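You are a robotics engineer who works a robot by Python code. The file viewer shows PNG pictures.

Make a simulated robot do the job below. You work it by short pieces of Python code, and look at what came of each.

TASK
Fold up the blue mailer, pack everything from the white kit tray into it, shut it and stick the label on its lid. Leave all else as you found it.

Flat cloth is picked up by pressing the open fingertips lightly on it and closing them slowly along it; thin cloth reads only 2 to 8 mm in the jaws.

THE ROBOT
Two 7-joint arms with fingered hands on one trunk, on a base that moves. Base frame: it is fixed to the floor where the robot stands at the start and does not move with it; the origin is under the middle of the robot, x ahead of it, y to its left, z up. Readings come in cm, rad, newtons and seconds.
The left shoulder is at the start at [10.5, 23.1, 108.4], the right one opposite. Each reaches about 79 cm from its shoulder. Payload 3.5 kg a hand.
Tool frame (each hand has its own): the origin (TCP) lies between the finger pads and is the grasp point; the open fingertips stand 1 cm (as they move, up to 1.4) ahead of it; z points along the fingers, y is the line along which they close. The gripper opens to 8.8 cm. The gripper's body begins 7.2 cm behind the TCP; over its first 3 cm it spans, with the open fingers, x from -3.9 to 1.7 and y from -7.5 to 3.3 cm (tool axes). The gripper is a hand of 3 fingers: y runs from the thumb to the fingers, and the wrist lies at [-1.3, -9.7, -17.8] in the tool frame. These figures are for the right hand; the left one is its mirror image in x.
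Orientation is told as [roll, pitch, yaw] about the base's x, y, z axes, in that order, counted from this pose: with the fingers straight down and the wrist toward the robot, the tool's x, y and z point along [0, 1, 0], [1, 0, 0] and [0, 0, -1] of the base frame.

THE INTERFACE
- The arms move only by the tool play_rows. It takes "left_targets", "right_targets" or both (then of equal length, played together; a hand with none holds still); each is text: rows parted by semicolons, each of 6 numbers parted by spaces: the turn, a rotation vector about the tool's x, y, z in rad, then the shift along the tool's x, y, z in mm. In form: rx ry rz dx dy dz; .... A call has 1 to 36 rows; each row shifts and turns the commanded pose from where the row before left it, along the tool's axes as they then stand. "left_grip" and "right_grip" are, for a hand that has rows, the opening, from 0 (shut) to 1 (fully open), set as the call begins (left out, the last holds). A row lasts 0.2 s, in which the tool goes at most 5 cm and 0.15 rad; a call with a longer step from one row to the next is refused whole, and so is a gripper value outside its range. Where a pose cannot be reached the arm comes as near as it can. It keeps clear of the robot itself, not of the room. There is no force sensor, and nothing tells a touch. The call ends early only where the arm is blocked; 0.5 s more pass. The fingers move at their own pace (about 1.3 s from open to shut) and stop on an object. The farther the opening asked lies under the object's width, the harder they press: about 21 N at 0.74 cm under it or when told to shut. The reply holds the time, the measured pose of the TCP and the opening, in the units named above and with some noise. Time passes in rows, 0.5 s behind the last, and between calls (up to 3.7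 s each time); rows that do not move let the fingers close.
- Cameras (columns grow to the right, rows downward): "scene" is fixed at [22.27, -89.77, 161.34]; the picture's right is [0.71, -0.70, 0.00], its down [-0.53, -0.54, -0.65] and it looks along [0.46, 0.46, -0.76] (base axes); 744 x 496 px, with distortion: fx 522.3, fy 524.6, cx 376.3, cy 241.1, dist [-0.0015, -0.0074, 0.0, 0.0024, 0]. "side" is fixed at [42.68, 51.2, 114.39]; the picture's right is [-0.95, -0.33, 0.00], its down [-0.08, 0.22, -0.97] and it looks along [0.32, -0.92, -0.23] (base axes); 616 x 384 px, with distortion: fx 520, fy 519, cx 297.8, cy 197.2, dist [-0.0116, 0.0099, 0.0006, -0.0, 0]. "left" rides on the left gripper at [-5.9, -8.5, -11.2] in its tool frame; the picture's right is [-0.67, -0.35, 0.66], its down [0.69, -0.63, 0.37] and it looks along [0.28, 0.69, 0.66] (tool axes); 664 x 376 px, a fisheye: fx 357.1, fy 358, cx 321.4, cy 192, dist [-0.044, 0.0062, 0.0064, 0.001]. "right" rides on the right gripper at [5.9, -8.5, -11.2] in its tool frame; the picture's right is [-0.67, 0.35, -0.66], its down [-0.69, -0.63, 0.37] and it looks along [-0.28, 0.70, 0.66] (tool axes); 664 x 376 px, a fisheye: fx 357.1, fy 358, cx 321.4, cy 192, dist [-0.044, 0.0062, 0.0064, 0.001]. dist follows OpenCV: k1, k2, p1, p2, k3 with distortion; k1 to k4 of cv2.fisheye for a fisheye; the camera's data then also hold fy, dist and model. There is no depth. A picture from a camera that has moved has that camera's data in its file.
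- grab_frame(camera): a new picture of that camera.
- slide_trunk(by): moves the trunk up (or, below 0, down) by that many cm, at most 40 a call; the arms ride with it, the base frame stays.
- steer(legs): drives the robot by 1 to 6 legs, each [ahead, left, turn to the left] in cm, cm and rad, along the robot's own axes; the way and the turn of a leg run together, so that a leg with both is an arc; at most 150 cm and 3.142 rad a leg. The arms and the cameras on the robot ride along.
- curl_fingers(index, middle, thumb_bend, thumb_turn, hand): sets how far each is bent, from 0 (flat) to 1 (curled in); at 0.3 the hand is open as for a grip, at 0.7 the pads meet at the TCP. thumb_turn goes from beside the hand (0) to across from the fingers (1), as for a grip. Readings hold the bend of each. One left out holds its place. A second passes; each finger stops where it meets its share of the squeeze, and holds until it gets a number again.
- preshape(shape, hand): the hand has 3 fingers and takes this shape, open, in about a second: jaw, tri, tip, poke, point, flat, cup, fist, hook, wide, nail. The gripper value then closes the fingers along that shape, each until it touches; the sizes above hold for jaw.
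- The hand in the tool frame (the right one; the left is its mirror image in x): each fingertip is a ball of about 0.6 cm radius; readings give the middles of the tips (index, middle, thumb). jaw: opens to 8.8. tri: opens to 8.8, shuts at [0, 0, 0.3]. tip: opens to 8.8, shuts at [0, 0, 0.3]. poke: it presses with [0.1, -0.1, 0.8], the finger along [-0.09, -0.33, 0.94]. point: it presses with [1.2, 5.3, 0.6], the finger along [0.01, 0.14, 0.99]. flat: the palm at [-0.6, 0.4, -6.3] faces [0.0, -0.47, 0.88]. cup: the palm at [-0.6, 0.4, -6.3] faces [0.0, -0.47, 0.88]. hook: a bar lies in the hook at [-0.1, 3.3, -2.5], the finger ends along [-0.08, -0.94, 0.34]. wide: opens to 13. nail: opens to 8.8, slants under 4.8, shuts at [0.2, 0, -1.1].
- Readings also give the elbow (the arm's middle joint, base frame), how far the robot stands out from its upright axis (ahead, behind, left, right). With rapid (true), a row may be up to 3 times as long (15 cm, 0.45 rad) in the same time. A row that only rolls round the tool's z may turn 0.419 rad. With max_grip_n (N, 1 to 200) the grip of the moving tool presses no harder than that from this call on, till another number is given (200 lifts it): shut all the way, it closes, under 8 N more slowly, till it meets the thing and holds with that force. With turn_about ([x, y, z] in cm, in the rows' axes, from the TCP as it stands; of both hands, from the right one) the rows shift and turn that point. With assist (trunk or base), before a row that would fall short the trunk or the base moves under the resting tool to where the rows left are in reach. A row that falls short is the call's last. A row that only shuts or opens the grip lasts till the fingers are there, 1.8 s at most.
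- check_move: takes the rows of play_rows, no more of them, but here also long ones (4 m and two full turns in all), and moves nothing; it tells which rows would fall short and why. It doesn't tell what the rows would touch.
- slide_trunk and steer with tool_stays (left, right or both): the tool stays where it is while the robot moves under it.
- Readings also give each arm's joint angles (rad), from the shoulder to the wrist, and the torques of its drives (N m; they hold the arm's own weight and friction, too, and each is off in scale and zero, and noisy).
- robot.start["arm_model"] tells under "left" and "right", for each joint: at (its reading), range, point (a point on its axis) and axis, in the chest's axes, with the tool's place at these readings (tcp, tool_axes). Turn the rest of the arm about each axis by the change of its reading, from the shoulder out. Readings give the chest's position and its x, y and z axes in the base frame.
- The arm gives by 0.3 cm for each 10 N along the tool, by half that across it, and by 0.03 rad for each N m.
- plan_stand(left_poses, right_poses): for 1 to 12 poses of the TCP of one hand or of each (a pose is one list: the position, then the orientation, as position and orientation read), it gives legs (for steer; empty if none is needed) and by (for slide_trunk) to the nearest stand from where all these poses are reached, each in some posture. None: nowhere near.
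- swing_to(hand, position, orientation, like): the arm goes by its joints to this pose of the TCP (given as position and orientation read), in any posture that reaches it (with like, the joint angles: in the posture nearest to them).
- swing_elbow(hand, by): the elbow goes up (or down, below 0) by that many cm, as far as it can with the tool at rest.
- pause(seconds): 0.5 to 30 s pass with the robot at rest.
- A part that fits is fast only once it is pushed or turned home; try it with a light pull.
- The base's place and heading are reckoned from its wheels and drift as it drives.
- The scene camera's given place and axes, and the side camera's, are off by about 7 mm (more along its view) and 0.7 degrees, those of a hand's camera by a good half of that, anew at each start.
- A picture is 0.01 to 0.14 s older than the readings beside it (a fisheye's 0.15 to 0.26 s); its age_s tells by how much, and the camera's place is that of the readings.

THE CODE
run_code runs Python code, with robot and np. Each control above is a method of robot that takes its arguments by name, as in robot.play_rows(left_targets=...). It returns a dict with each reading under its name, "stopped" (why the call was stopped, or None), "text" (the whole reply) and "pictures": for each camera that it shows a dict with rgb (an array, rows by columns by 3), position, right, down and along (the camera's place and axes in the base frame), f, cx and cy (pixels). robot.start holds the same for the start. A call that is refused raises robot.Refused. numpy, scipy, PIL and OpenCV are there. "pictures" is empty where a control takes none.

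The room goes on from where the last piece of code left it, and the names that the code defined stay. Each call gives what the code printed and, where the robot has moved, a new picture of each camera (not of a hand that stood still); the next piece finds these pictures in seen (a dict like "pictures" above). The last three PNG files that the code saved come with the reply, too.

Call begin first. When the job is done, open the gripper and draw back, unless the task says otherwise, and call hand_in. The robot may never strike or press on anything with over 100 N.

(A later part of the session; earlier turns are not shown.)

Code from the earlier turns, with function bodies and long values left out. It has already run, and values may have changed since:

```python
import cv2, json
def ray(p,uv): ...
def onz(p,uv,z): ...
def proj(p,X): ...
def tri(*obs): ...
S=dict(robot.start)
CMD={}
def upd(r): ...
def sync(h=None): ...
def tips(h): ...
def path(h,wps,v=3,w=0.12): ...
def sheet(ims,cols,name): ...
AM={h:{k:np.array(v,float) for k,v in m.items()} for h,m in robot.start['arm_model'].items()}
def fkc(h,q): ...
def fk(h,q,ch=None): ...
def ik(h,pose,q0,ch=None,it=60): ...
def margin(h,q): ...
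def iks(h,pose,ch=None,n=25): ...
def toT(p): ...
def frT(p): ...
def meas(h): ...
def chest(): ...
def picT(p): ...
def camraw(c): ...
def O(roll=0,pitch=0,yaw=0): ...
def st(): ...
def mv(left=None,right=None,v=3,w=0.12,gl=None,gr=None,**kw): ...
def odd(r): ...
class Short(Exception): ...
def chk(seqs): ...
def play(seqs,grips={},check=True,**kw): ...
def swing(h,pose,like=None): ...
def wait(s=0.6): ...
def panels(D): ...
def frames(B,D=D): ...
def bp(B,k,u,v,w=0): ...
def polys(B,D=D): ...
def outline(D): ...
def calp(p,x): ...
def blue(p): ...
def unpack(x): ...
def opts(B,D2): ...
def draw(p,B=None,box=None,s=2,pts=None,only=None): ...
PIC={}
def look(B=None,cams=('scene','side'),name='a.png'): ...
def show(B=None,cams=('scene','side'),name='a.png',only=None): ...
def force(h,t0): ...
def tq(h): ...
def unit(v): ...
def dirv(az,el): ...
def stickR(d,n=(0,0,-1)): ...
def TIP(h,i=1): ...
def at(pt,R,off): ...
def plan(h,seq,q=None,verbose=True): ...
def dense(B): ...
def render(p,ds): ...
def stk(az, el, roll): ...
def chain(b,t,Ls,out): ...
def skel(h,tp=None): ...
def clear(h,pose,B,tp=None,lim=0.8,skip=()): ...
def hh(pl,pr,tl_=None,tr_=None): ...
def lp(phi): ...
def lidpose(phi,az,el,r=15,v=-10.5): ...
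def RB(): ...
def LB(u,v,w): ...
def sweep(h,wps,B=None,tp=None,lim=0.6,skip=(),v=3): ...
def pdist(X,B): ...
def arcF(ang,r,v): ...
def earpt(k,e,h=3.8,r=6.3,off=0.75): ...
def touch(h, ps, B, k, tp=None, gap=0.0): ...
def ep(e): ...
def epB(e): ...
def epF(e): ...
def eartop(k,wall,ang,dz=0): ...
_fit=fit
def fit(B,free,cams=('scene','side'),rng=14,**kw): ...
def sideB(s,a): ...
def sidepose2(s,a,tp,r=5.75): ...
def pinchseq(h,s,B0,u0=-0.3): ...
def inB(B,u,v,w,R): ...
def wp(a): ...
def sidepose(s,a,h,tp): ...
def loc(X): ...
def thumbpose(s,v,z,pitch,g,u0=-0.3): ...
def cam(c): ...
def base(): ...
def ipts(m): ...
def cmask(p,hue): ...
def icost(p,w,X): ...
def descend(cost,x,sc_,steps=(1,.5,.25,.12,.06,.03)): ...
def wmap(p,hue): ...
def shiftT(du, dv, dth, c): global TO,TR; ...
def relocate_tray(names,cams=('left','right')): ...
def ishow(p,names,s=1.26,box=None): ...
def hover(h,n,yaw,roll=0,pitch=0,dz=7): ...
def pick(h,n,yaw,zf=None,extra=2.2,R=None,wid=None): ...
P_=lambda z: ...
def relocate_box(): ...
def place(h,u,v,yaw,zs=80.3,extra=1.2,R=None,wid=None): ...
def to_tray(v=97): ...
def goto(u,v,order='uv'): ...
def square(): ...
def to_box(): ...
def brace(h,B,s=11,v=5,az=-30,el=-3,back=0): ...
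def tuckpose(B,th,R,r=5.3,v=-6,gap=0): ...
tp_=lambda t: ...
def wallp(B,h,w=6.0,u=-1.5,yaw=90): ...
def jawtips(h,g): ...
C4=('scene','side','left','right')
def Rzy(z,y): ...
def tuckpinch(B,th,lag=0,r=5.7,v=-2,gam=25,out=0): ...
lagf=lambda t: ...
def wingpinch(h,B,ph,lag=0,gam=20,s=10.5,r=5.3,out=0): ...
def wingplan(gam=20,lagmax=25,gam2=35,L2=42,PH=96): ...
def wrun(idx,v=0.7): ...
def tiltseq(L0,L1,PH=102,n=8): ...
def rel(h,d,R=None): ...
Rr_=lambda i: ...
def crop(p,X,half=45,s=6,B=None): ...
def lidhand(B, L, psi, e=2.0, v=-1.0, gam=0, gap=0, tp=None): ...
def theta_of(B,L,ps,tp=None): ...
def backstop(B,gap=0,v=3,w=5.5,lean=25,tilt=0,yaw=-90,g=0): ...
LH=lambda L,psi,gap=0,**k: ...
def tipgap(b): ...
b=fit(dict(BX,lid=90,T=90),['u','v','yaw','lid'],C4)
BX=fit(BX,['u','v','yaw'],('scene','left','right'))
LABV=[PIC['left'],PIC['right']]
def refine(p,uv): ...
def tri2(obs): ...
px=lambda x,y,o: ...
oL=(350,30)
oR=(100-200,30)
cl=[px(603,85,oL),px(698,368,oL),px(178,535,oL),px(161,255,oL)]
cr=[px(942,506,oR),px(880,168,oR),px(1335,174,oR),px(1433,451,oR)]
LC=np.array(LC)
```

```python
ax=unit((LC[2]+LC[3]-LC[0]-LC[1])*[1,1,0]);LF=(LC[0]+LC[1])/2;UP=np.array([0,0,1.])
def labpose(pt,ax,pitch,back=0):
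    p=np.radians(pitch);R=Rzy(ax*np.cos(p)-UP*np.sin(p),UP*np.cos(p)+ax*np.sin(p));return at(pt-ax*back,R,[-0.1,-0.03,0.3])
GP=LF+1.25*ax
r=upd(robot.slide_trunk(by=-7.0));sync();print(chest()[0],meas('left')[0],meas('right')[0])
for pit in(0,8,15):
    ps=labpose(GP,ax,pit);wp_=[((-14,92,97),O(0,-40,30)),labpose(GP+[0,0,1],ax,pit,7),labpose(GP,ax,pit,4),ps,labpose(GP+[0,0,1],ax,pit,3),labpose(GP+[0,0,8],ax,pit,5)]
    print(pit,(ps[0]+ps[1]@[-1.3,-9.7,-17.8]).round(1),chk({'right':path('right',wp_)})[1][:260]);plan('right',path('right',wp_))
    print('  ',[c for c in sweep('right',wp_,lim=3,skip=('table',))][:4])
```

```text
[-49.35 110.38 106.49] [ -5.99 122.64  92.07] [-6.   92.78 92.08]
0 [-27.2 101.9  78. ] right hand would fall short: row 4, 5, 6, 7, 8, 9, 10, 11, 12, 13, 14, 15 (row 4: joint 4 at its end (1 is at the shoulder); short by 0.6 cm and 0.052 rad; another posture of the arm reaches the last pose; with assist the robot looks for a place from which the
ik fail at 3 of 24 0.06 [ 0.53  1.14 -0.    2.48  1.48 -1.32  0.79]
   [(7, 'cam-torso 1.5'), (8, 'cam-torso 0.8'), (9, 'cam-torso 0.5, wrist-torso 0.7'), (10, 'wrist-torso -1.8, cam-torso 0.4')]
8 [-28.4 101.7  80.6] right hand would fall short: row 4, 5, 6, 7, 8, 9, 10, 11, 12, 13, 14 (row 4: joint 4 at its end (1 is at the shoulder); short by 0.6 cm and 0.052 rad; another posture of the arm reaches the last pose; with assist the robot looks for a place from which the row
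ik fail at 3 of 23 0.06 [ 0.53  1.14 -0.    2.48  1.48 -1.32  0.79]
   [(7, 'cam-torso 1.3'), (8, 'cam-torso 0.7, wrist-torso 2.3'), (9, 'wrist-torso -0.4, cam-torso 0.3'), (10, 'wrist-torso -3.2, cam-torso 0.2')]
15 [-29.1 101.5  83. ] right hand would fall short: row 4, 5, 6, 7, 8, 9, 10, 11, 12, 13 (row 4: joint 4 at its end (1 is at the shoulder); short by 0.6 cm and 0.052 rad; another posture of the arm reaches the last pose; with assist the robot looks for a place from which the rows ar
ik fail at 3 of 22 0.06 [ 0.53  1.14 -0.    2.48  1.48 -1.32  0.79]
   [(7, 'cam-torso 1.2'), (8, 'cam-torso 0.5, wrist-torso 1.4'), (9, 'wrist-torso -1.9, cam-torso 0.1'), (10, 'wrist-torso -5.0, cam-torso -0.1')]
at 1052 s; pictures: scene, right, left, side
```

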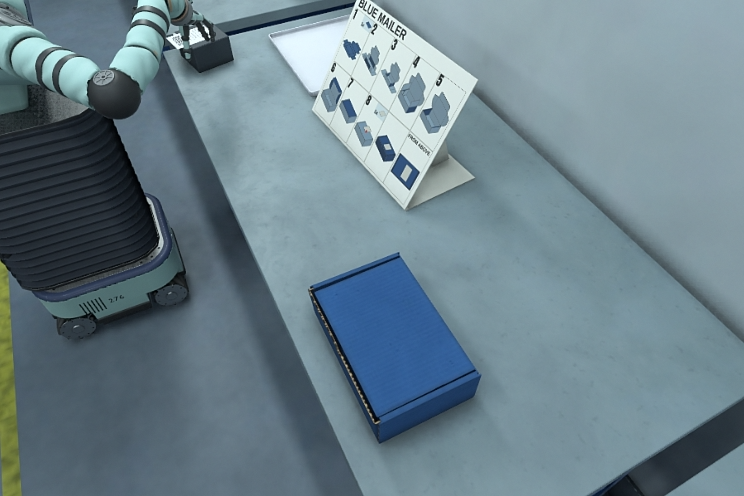

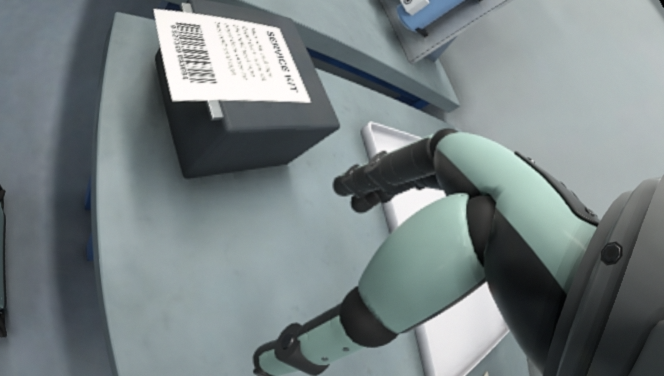

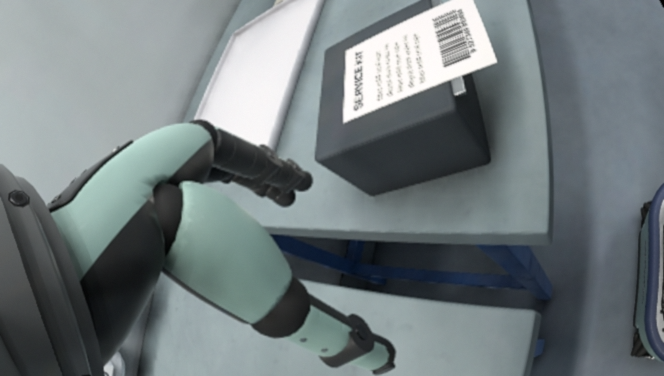

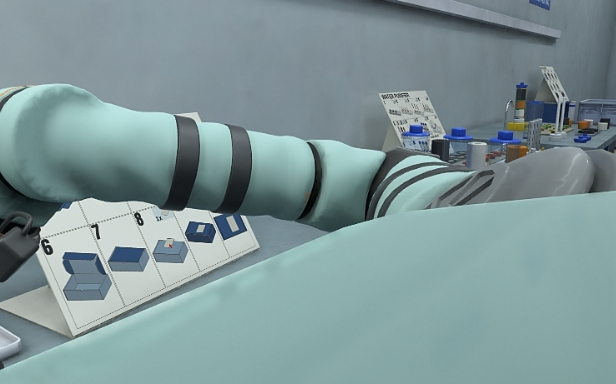

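```python
print('start was at',toT(np.zeros(3)),base())
mv(left=((-6,123,98),None),right=((-6,93,98),None))
goto(-68,110,'u')
mv(left=((-7,123,98),O(0,0,-45)),right=((-7,93,98),O(0,0,45)));wait()
def labfit(pics,LC0):
    # label corners from the white patch in two views
    obs=[]
    for p in pics:
        g=cv2.cvtColor(np.asarray(p['rgb']),cv2.COLOR_RGB2GRAY);c0=proj(p,LC0)
        m=cv2.morphologyEx((g>200).astype(np.uint8),cv2.MORPH_CLOSE,np.ones((7,7),np.uint8));n,lb=cv2.connectedComponents(m);k=lb[int(c0.mean(0)[1]),int(c0.mean(0)[0])]
        cs=max(cv2.findContours((lb==k).astype(np.uint8),cv2.RETR_EXTERNAL,cv2.CHAIN_APPROX_NONE)[0],key=len)[:,0].astype(float)
        Z=np.array([onz(p,x,LC0[:,2].mean()) for x in cs[::2]]);a=unit(LC0[2]+LC0[3]-LC0[0]-LC0[1]);l=np.cross(UP,a)
        idx=[np.argmax((Z@a)*s1*1.3+(Z@l)*s2) for s1,s2 in((-1,-1),(-1,1),(1,1),(1,-1))];obs.append(refine(p,cs[::2][idx]))
    return np.array([tri((pics[0],obs[0][i]),(pics[1],obs[1][i]))[0] for i in range(4)])
LABV=[cam('left'),cam('right')];LC2=labfit(LABV,LC);print(LC2.round(2),(LC2-LC).round(2))
sheet([draw(LABV[0],None,None,1.26,pts=LC2),draw(LABV[1],None,None,1.26,pts=LC2)],2,'a.png')
```

```text
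start was at [-69.21  41.52   0.  ] (np.float64(-54.26219510669814), np.float64(110.12473780740416), np.float64(-0.012693414960113336))
base [-67.92 110.37  -0.01]
[[-10.11 103.03  87.58]
 [-11.72 110.46  87.6 ]
 [ -0.57 112.88  87.66]
 [  1.08 105.41  87.61]] [[ 0.08  0.1  -0.09]
 [ 0.08  0.09 -0.12]
 [ 0.02  0.08 -0.03]
 [ 0.09  0.09 -0.14]]
at 1062 s; pictures: scene, right, left, side, a.png
```

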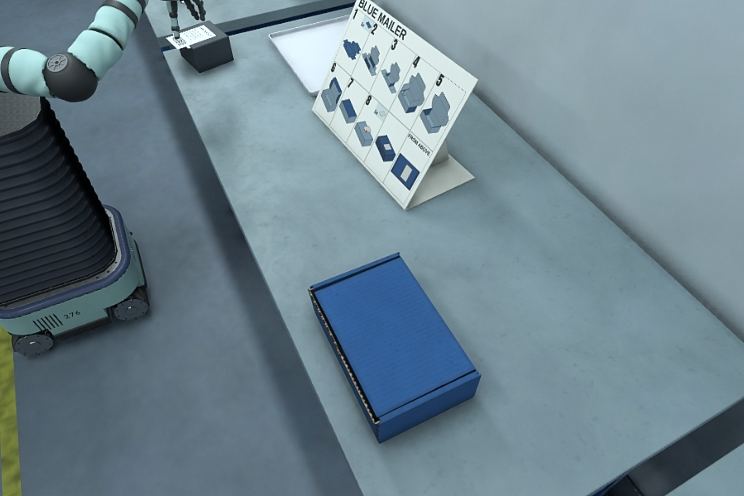

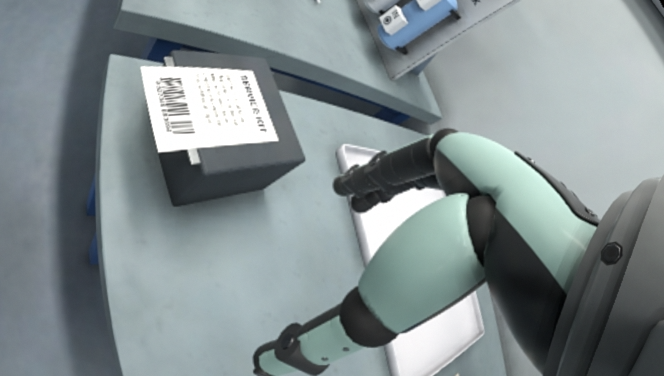

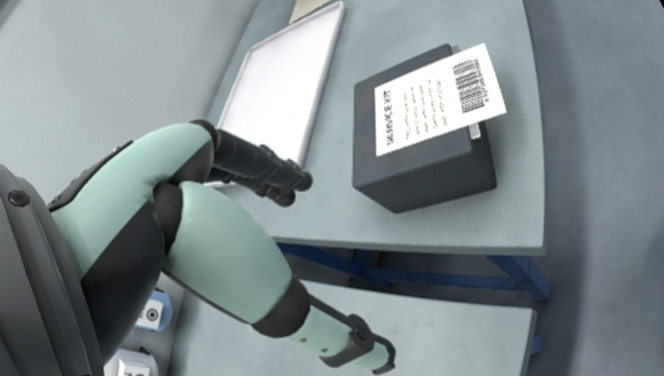

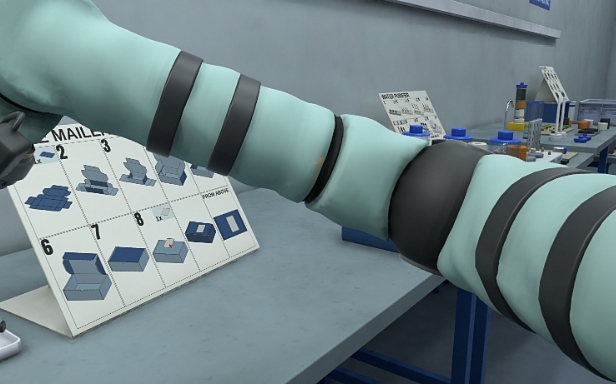

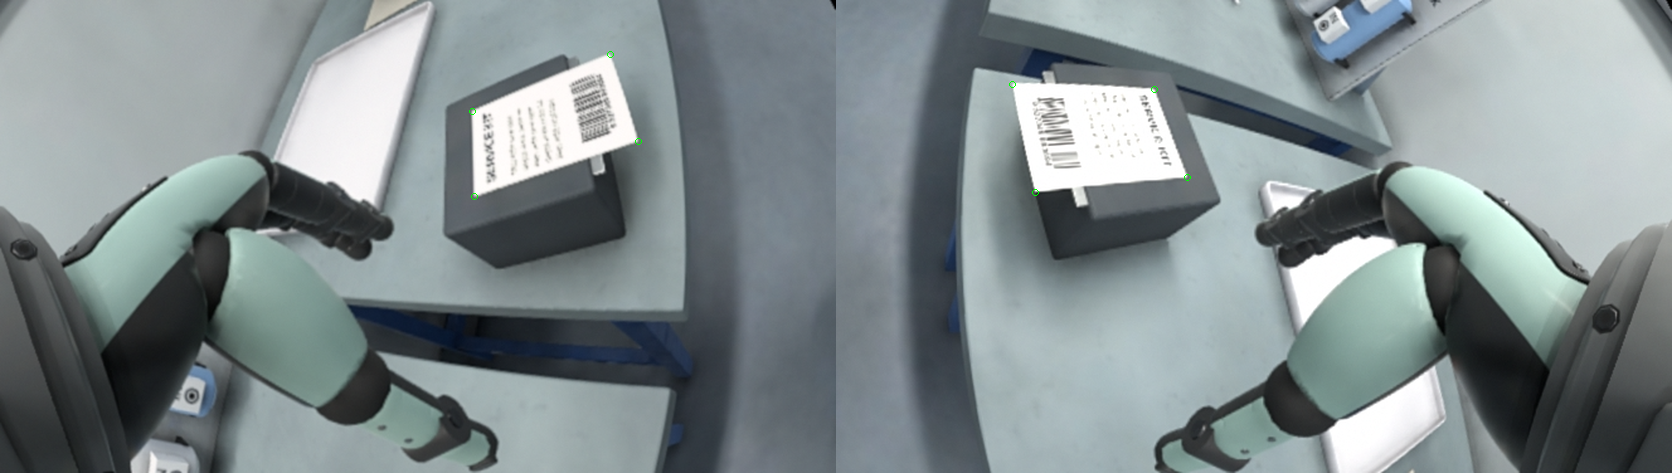

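```python
LC=LC2;ax=unit((LC[2]+LC[3]-LC[0]-LC[1])*[1,1,0]);LF=(LC[0]+LC[1])/2;GP=LF+1.25*ax;pit=6
wp_=[((-16,96,97),O(0,-40,25)),labpose(GP+[0,0,2],ax,pit,8),labpose(GP,ax,pit,4)]
rest=[labpose(GP,ax,pit),labpose(GP+[0,0,1],ax,pit,3),labpose(GP+[0,0,2],ax,pit,10),labpose(GP+[0,0,12],ax,pit,10)]
ok,t=chk({'right':path('right',wp_+rest)});print(t[:400]);plan('right',path('right',wp_+rest))
print([c for c in sweep('right',wp_+rest,lim=3,skip=('table',))][:4])
if ok:
    mv(right=wp_,gr=0.3,v=2.5);wait();st()
    sheet([draw(cam('left'),None,None,1.26,pts=LC),draw(cam('right'),None,None,1.26,pts=LC)],2,'a.png')
```

```text
every row is in reach
right fingertips at the last pose, as now bent (base frame): [[68.8, 43.3, 104.4], [68.6, 41.9, 104.6], [67.5, 42.9, 94.7]]
right ok margin 0.06 lowest elbow/wrist 75.4 [ 0.28  0.12 -0.54  2.32 -1.07 -0.49  1.16]
[]
left [ -7.02 123.29  97.93] [ -0.1   0.1 -45.2] err [-0.02  0.29 -0.07] w 8.16 q [ 1.55  1.03 -0.87  1.61  1.91 -1.46  0.55] elb [-32.07 150.79 107.81]
right [-13.89 106.32  87.52] [ -1.  -83.9  13.1] err [ 0.02  0.12 -0.14] w 2.47 q [ 0.39  0.26 -0.64  1.86 -1.72 -0.73  2.15] elb [-52.63  80.83  76.28]
at 1070 s; pictures: scene, right, side, a.png
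```

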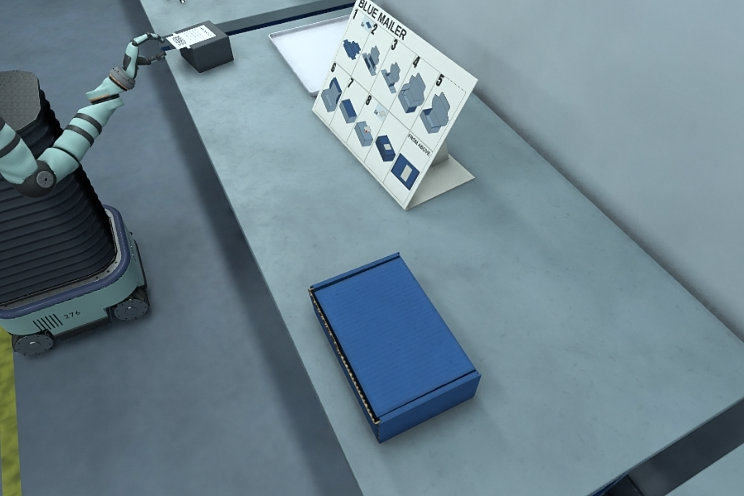

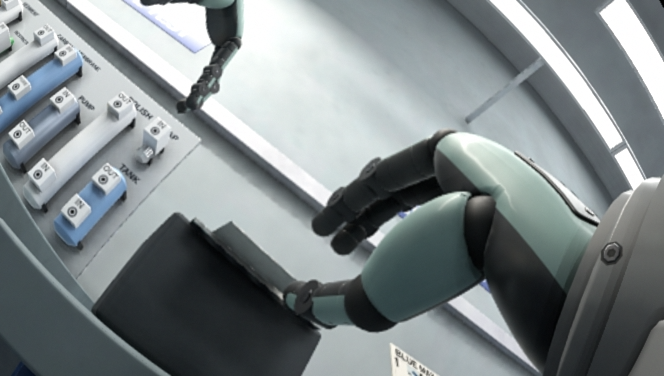

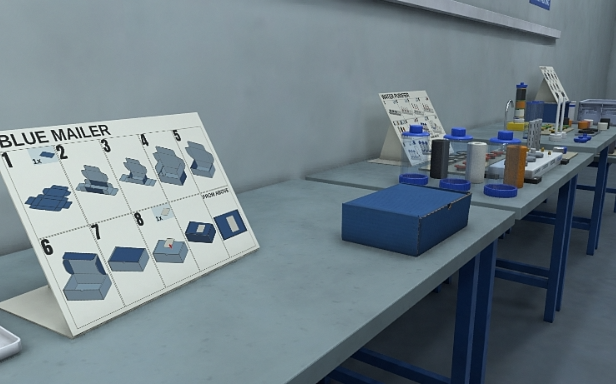

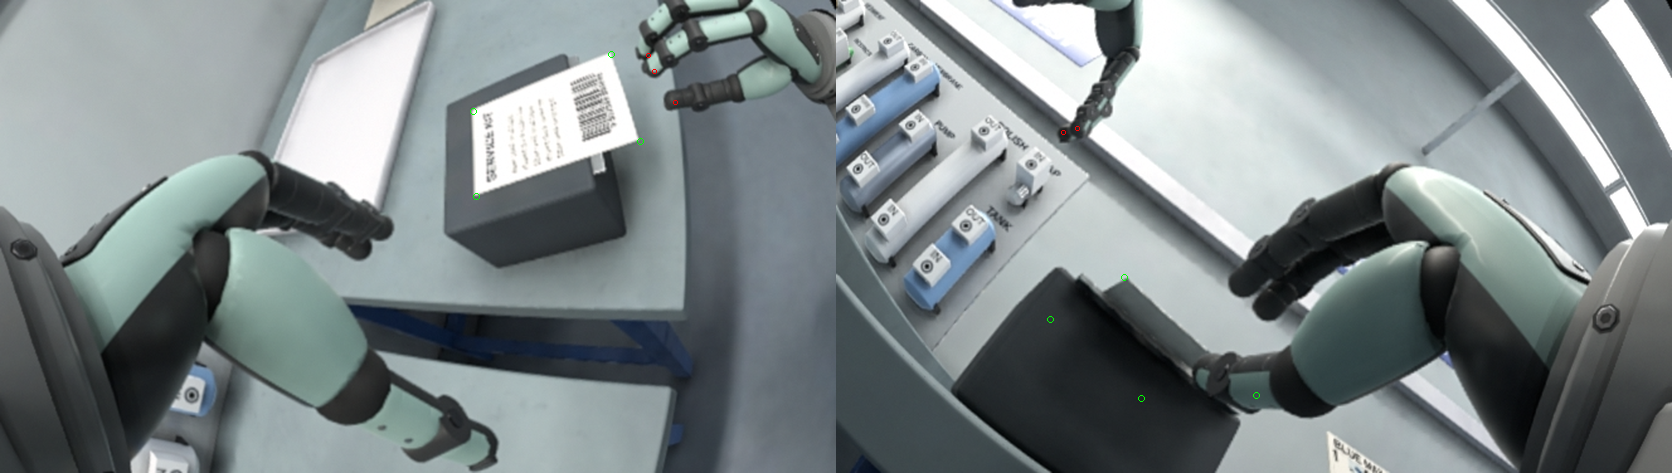

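```python
mv(right=labpose(GP,ax,pit),v=0.7);wait()
print((tips('right')-LF)@np.c_[ax,np.cross(UP,ax),UP]);p1=[cam('left'),cam('right')]
play({'right':[CMD['right']]},{'right':0},max_grip_n=12);wait(0.7)
print((tips('right')-LF)@np.c_[ax,np.cross(UP,ax),UP],S['right_gripper_width'])
sheet([draw(p,None,None,1.26,pts=LC) for p in p1+[cam('left'),cam('right')]],2,'a.png')
```

```text
[[ 1.56  0.38  1.9 ]
 [ 1.47 -1.03  1.89]
 [ 0.99 -0.13 -1.99]]
[[ 1.27  0.49  0.37]
 [ 1.28 -1.07  0.43]
 [ 1.01 -0.2  -0.43]] 0.0
at 1079 s; pictures: scene, right, side, a.png
```

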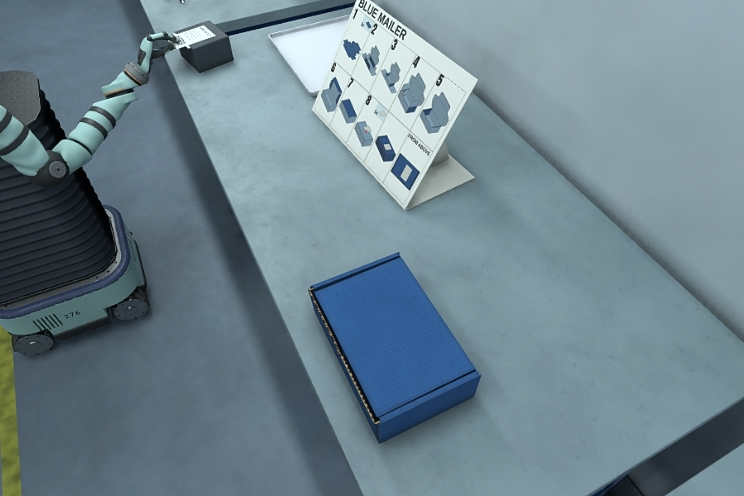

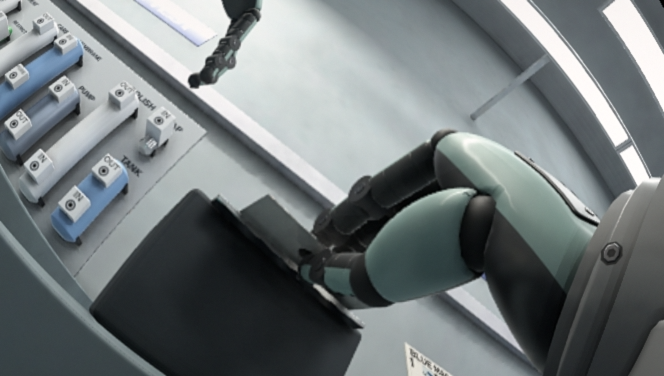

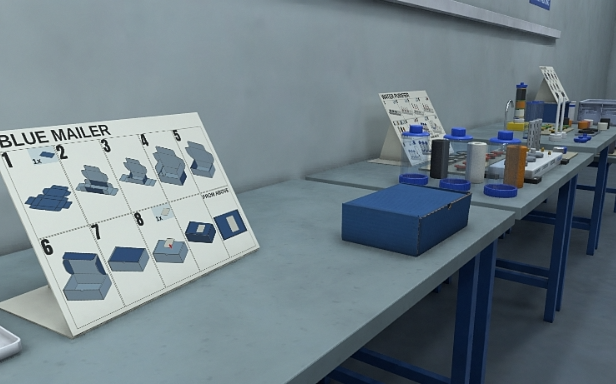

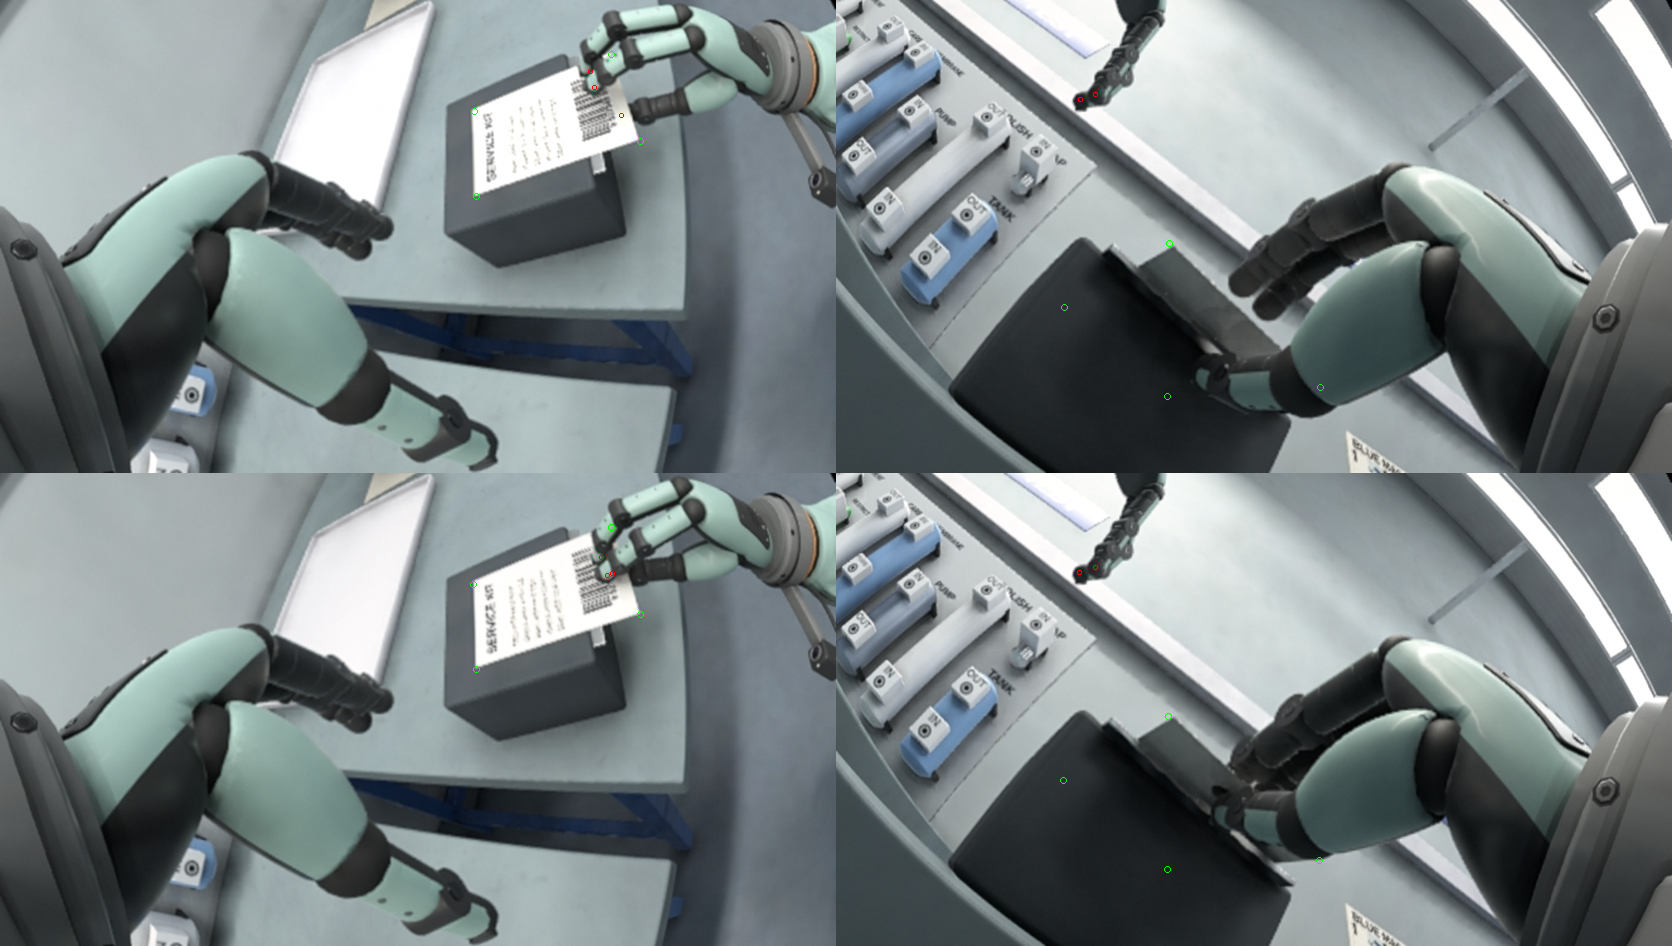

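```python
t0=tq('right');ims=[]
for bk,up_ in((0.5,0.15),(1.5,0.5)):
    mv(right=labpose(GP+[0,0,up_],ax,pit,bk),v=0.2);wait(0.6);print(force('right',t0).round(1),(meas('right')[0]-CMD['right'][0]).round(2))
    ims+=[draw(cam('left'),None,(330,10,600,200),3,pts=LC),draw(cam('right'),None,(130,150,400,340),3,pts=LC)]
sheet(ims,2,'a.png')
```

```text
[0.7 0.4 0.2] [-0.07 -0.12 -0.02]
[2.  1.2 0.4] [ 0.03 -0.11 -0.12]
at 1087 s; pictures: scene, right, side, a.png
```

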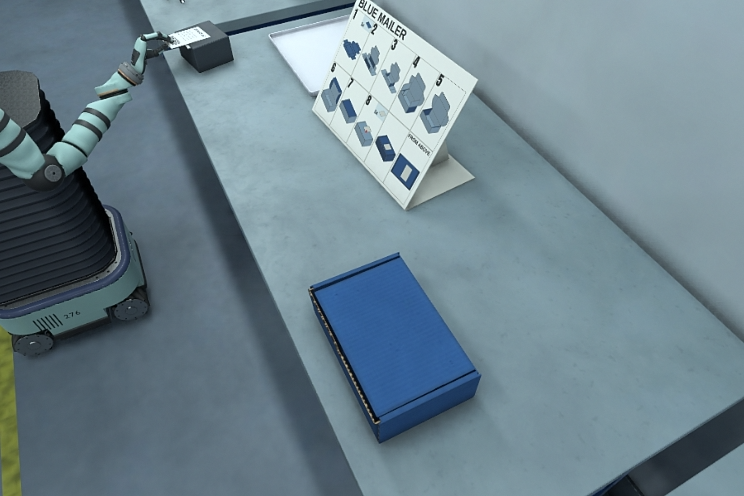

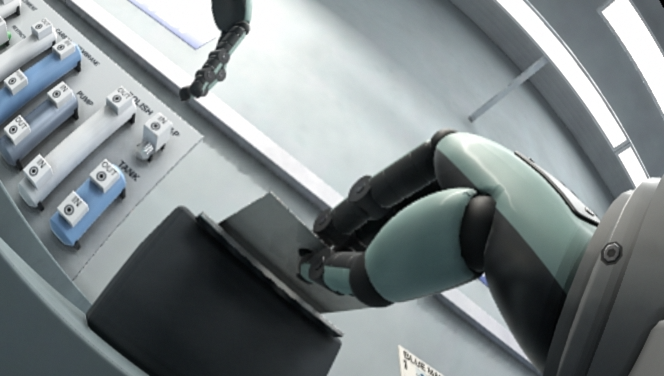

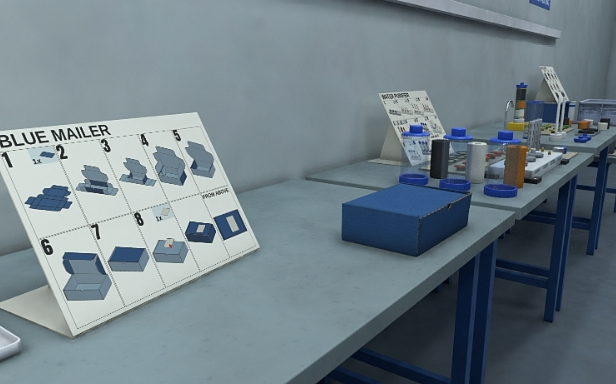

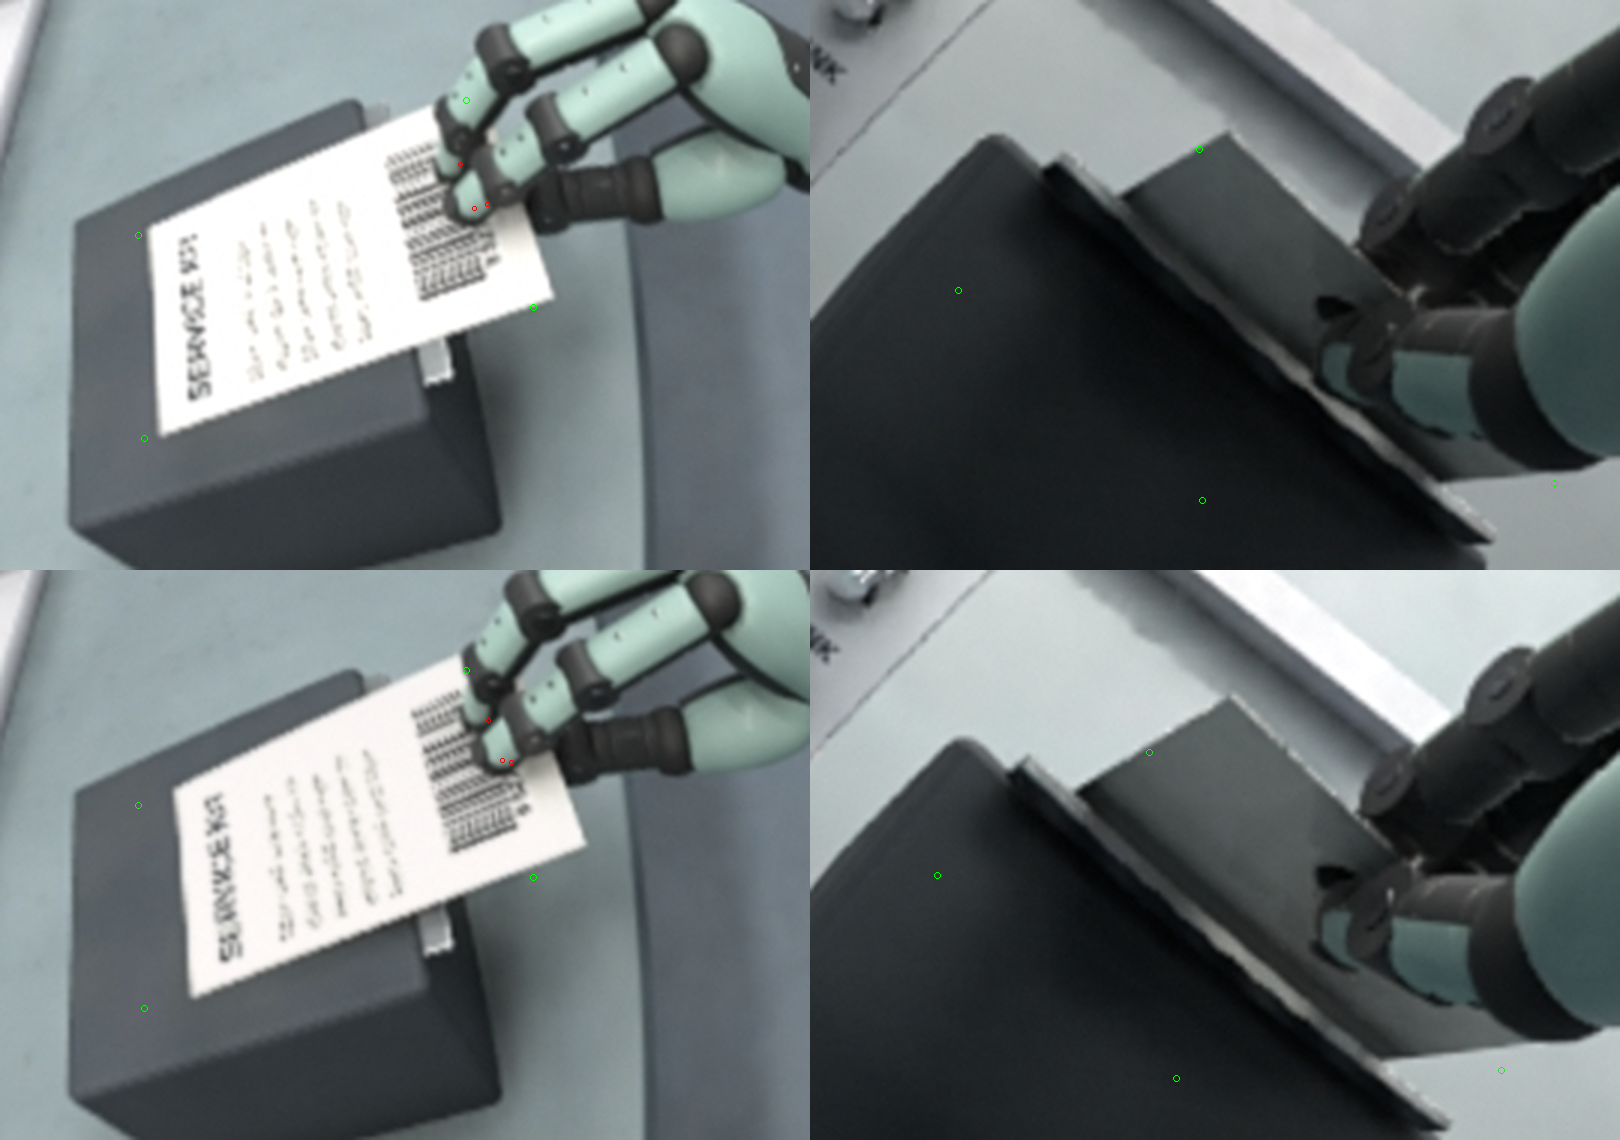

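```python
mv(right=[labpose(GP+[0,0,1.5],ax,pit,2),labpose(GP+[0,0,4],ax,pit,2.5)],v=0.5);wait()
p1=[cam('left'),cam('right')]
Rg=labpose(GP,ax,pit);LT=(LC-Rg[0])@Rg[1];print(LT.round(2))
def labnow(): p,R=meas('right');return p+LT@R.T
sheet([draw(p,None,None,1.26,pts=labnow()) for p in p1],2,'a.png')
```

```text
[[-3.9  -0.17 -0.93]
 [ 3.7  -0.15 -0.95]
 [ 3.73  1.1  10.39]
 [-3.93  1.05 10.43]]
at 1093 s; pictures: scene, right, side, a.png
```

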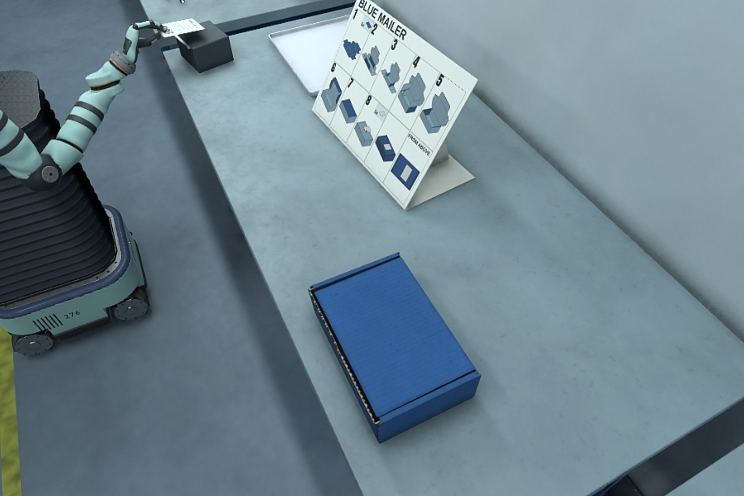

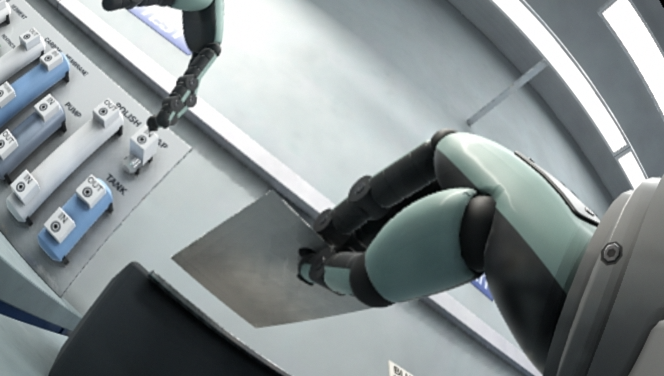

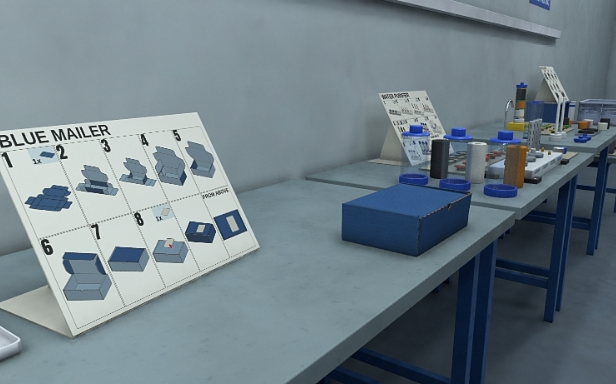

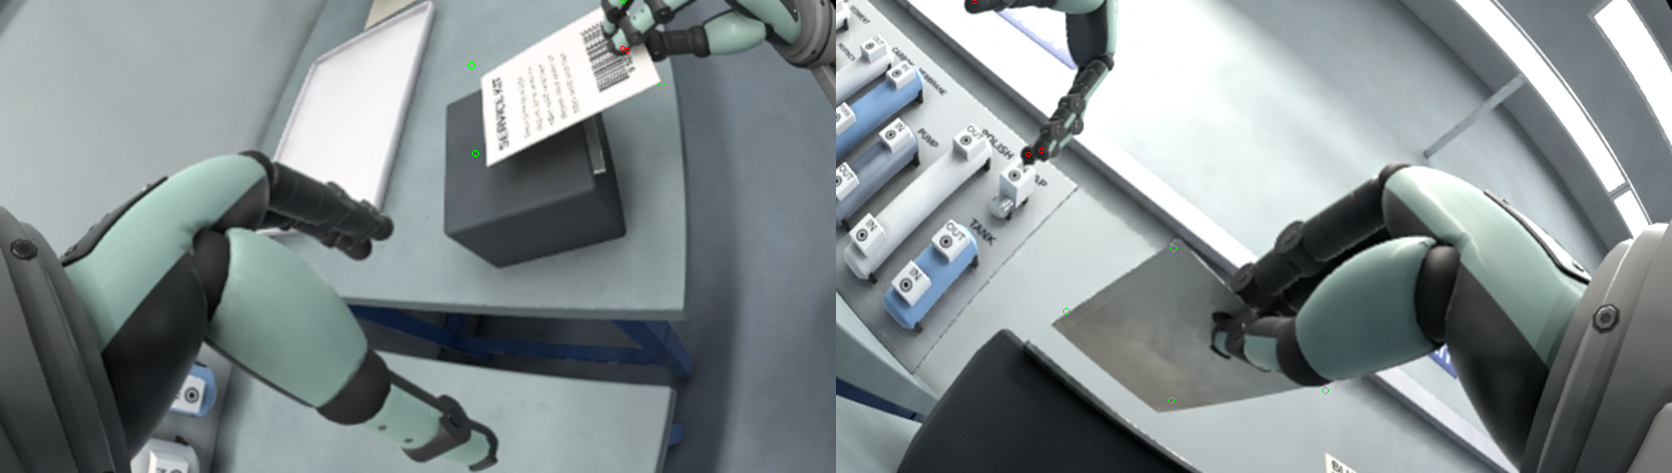

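```python
a_=refine(p1[0],[(524,63),(387,131.5),(381.5,62)]);b_=[(270,190),(172,258),(256,327)]
p,R=meas('right');Xs=[]
for x,y in zip(a_,b_):
    X,e=tri((p1[0],x),(p1[1],y));Xs.append((X-p)@R);print(Xs[-1].round(2),e)
LT=np.array([Xs[0]+Xs[2]-Xs[1],Xs[0],Xs[1],Xs[2]]);print(LT.round(2),[np.linalg.norm(LT[i]-LT[(i+1)%4]).round(2) for i in range(4)])
# left hand up and back, label to a travel pose
mv(left=((-22,132,104),O(0,0,-40)),v=2.5)
trav=labpose(np.array([-19,104,99.]),np.array([1.,0,0]),15)
mv(right=[labpose(GP+[0,0,9],ax,10,5),trav],v=1.5);wait();st()
sheet([draw(cam(c),None,None,1.26,pts=labnow()) for c in AM],2,'a.png')
```

```text
[ 3.79  0.11 -1.01] [0.0, 0.0]
[ 3.91 -0.08 10.44] [0.09, 0.09]
[-3.62 -0.03 10.53] [0.05, 0.05]
[[-3.75  0.17 -0.92]
 [ 3.79  0.11 -1.01]
 [ 3.91 -0.08 10.44]
 [-3.62 -0.03 10.53]] [np.float64(7.54), np.float64(11.45), np.float64(7.54), np.float64(11.45)]
left [-22.03 132.04 104.27] [ -0.2   0.1 -40. ] err [-0.03  0.04  0.27] w 8.16 q [ 1.47  1.63 -0.69  2.17  2.21 -1.43  0.74] elb [-45.87 160.94 114.03]
right [-19.19 104.06  99.23] [  0.1 -75.1  -0.1] err [ 0.09 -0.04  0.12] w 0.0 q [ 0.47  0.21 -0.71  2.36 -0.83 -1.14  1.2 ] elb [-50.66  83.27  76.88]
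at 1102 s; pictures: scene, right, left, side, a.png
```

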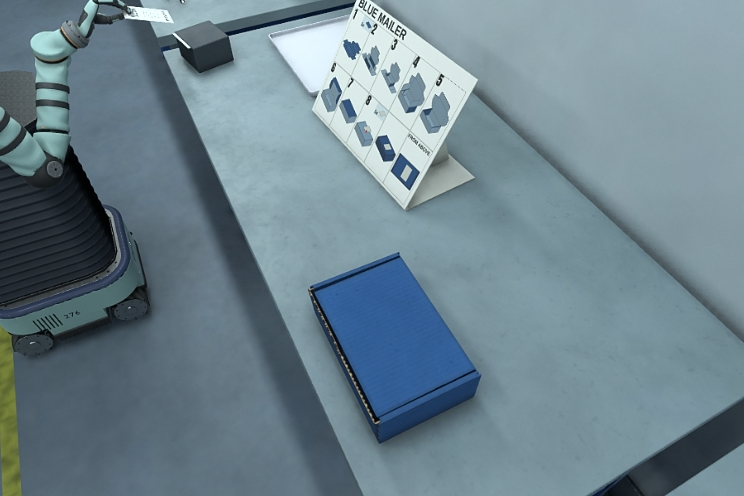

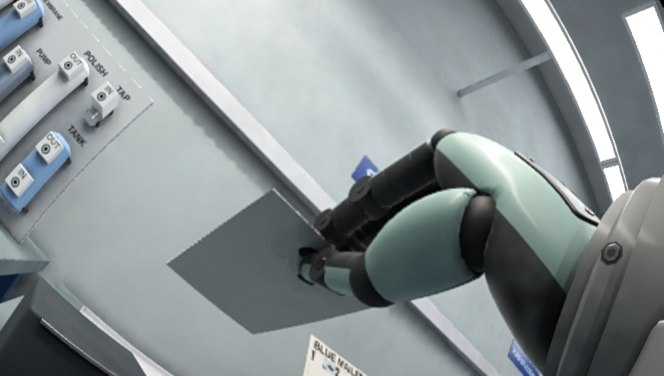

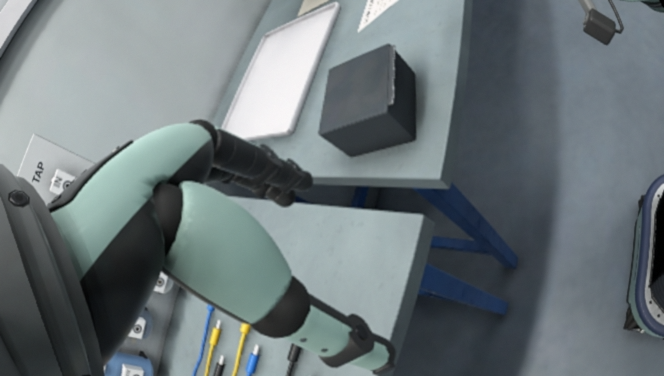

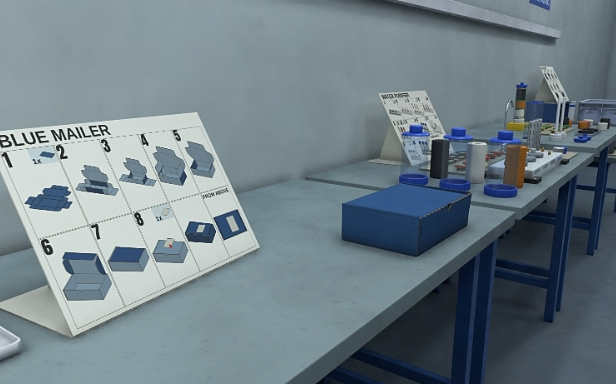

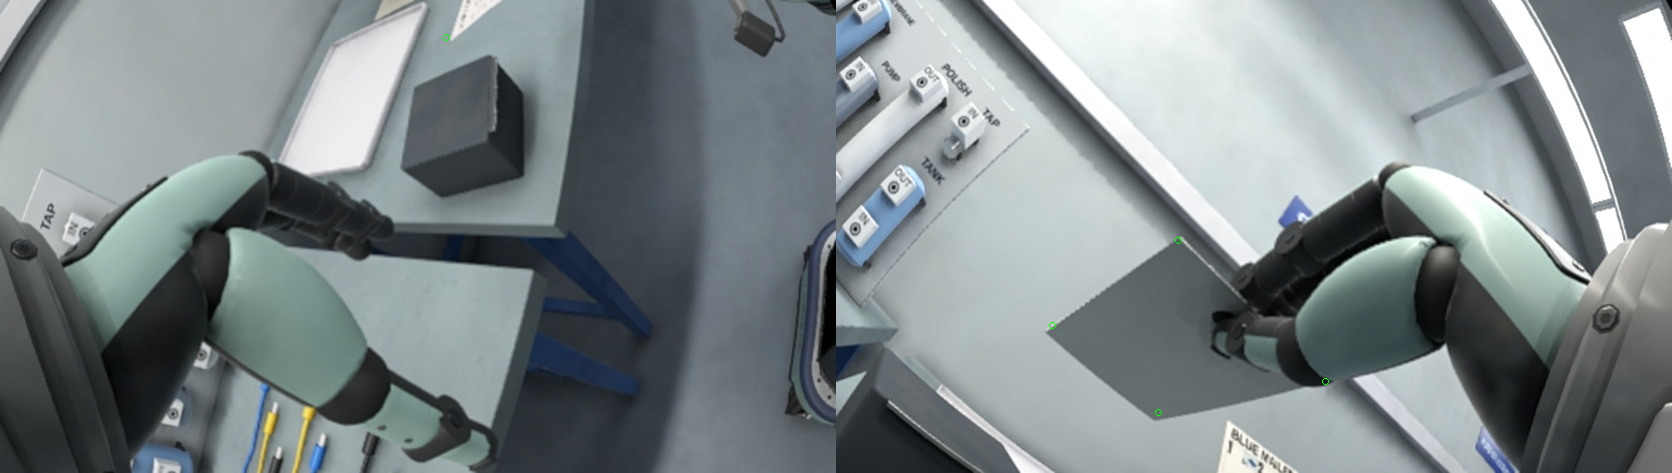

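```python
goto(-68,7,'v');square();goto(-59.5,7,'u');print(meas('left')[0],meas('right')[0],base())
mv(left=((-8,21,102),O(0,5,-50)),v=2.5,gl=0);wait()
look(None,C4)
bh=_fit(BX,['u','v','yaw'],('left',),steps=[2,1,.5,.25,.12,.06]);print(bh)
show(bh,C4);sheet([draw(PIC[c],None,None,1.26,pts=labnow()) for c in AM],2,'b.png')
```

```text
base [-67.7    7.49  -0.01]
base [-59.54   7.14  -0.  ]
[-13.54  29.02 104.13] [-10.42   1.15  98.91] (np.float64(-59.54438839032376), np.float64(7.1376428191755315), np.float64(-0.0016934149601133264))
{'u': 1.08, 'v': 2.29, 'yaw': -0.96}
{'u': 1.08, 'v': 2.29, 'z': 80.2, 'yaw': -0.96, 'F': 89, 'B': 87.48, 'lid': 93, 'wR': 90, 'eBR': 90, 'eFR': 90, 'eBL': 90, 'eFL': 90, 'sL': 90, 'tL': 90, 'iL': 90, 'sR': 90, 'tR': 90, 'iR': 90, 'wL': 90, 'T': 88}
at 1115 s; pictures: scene, right, left, side, a.png, b.png
```

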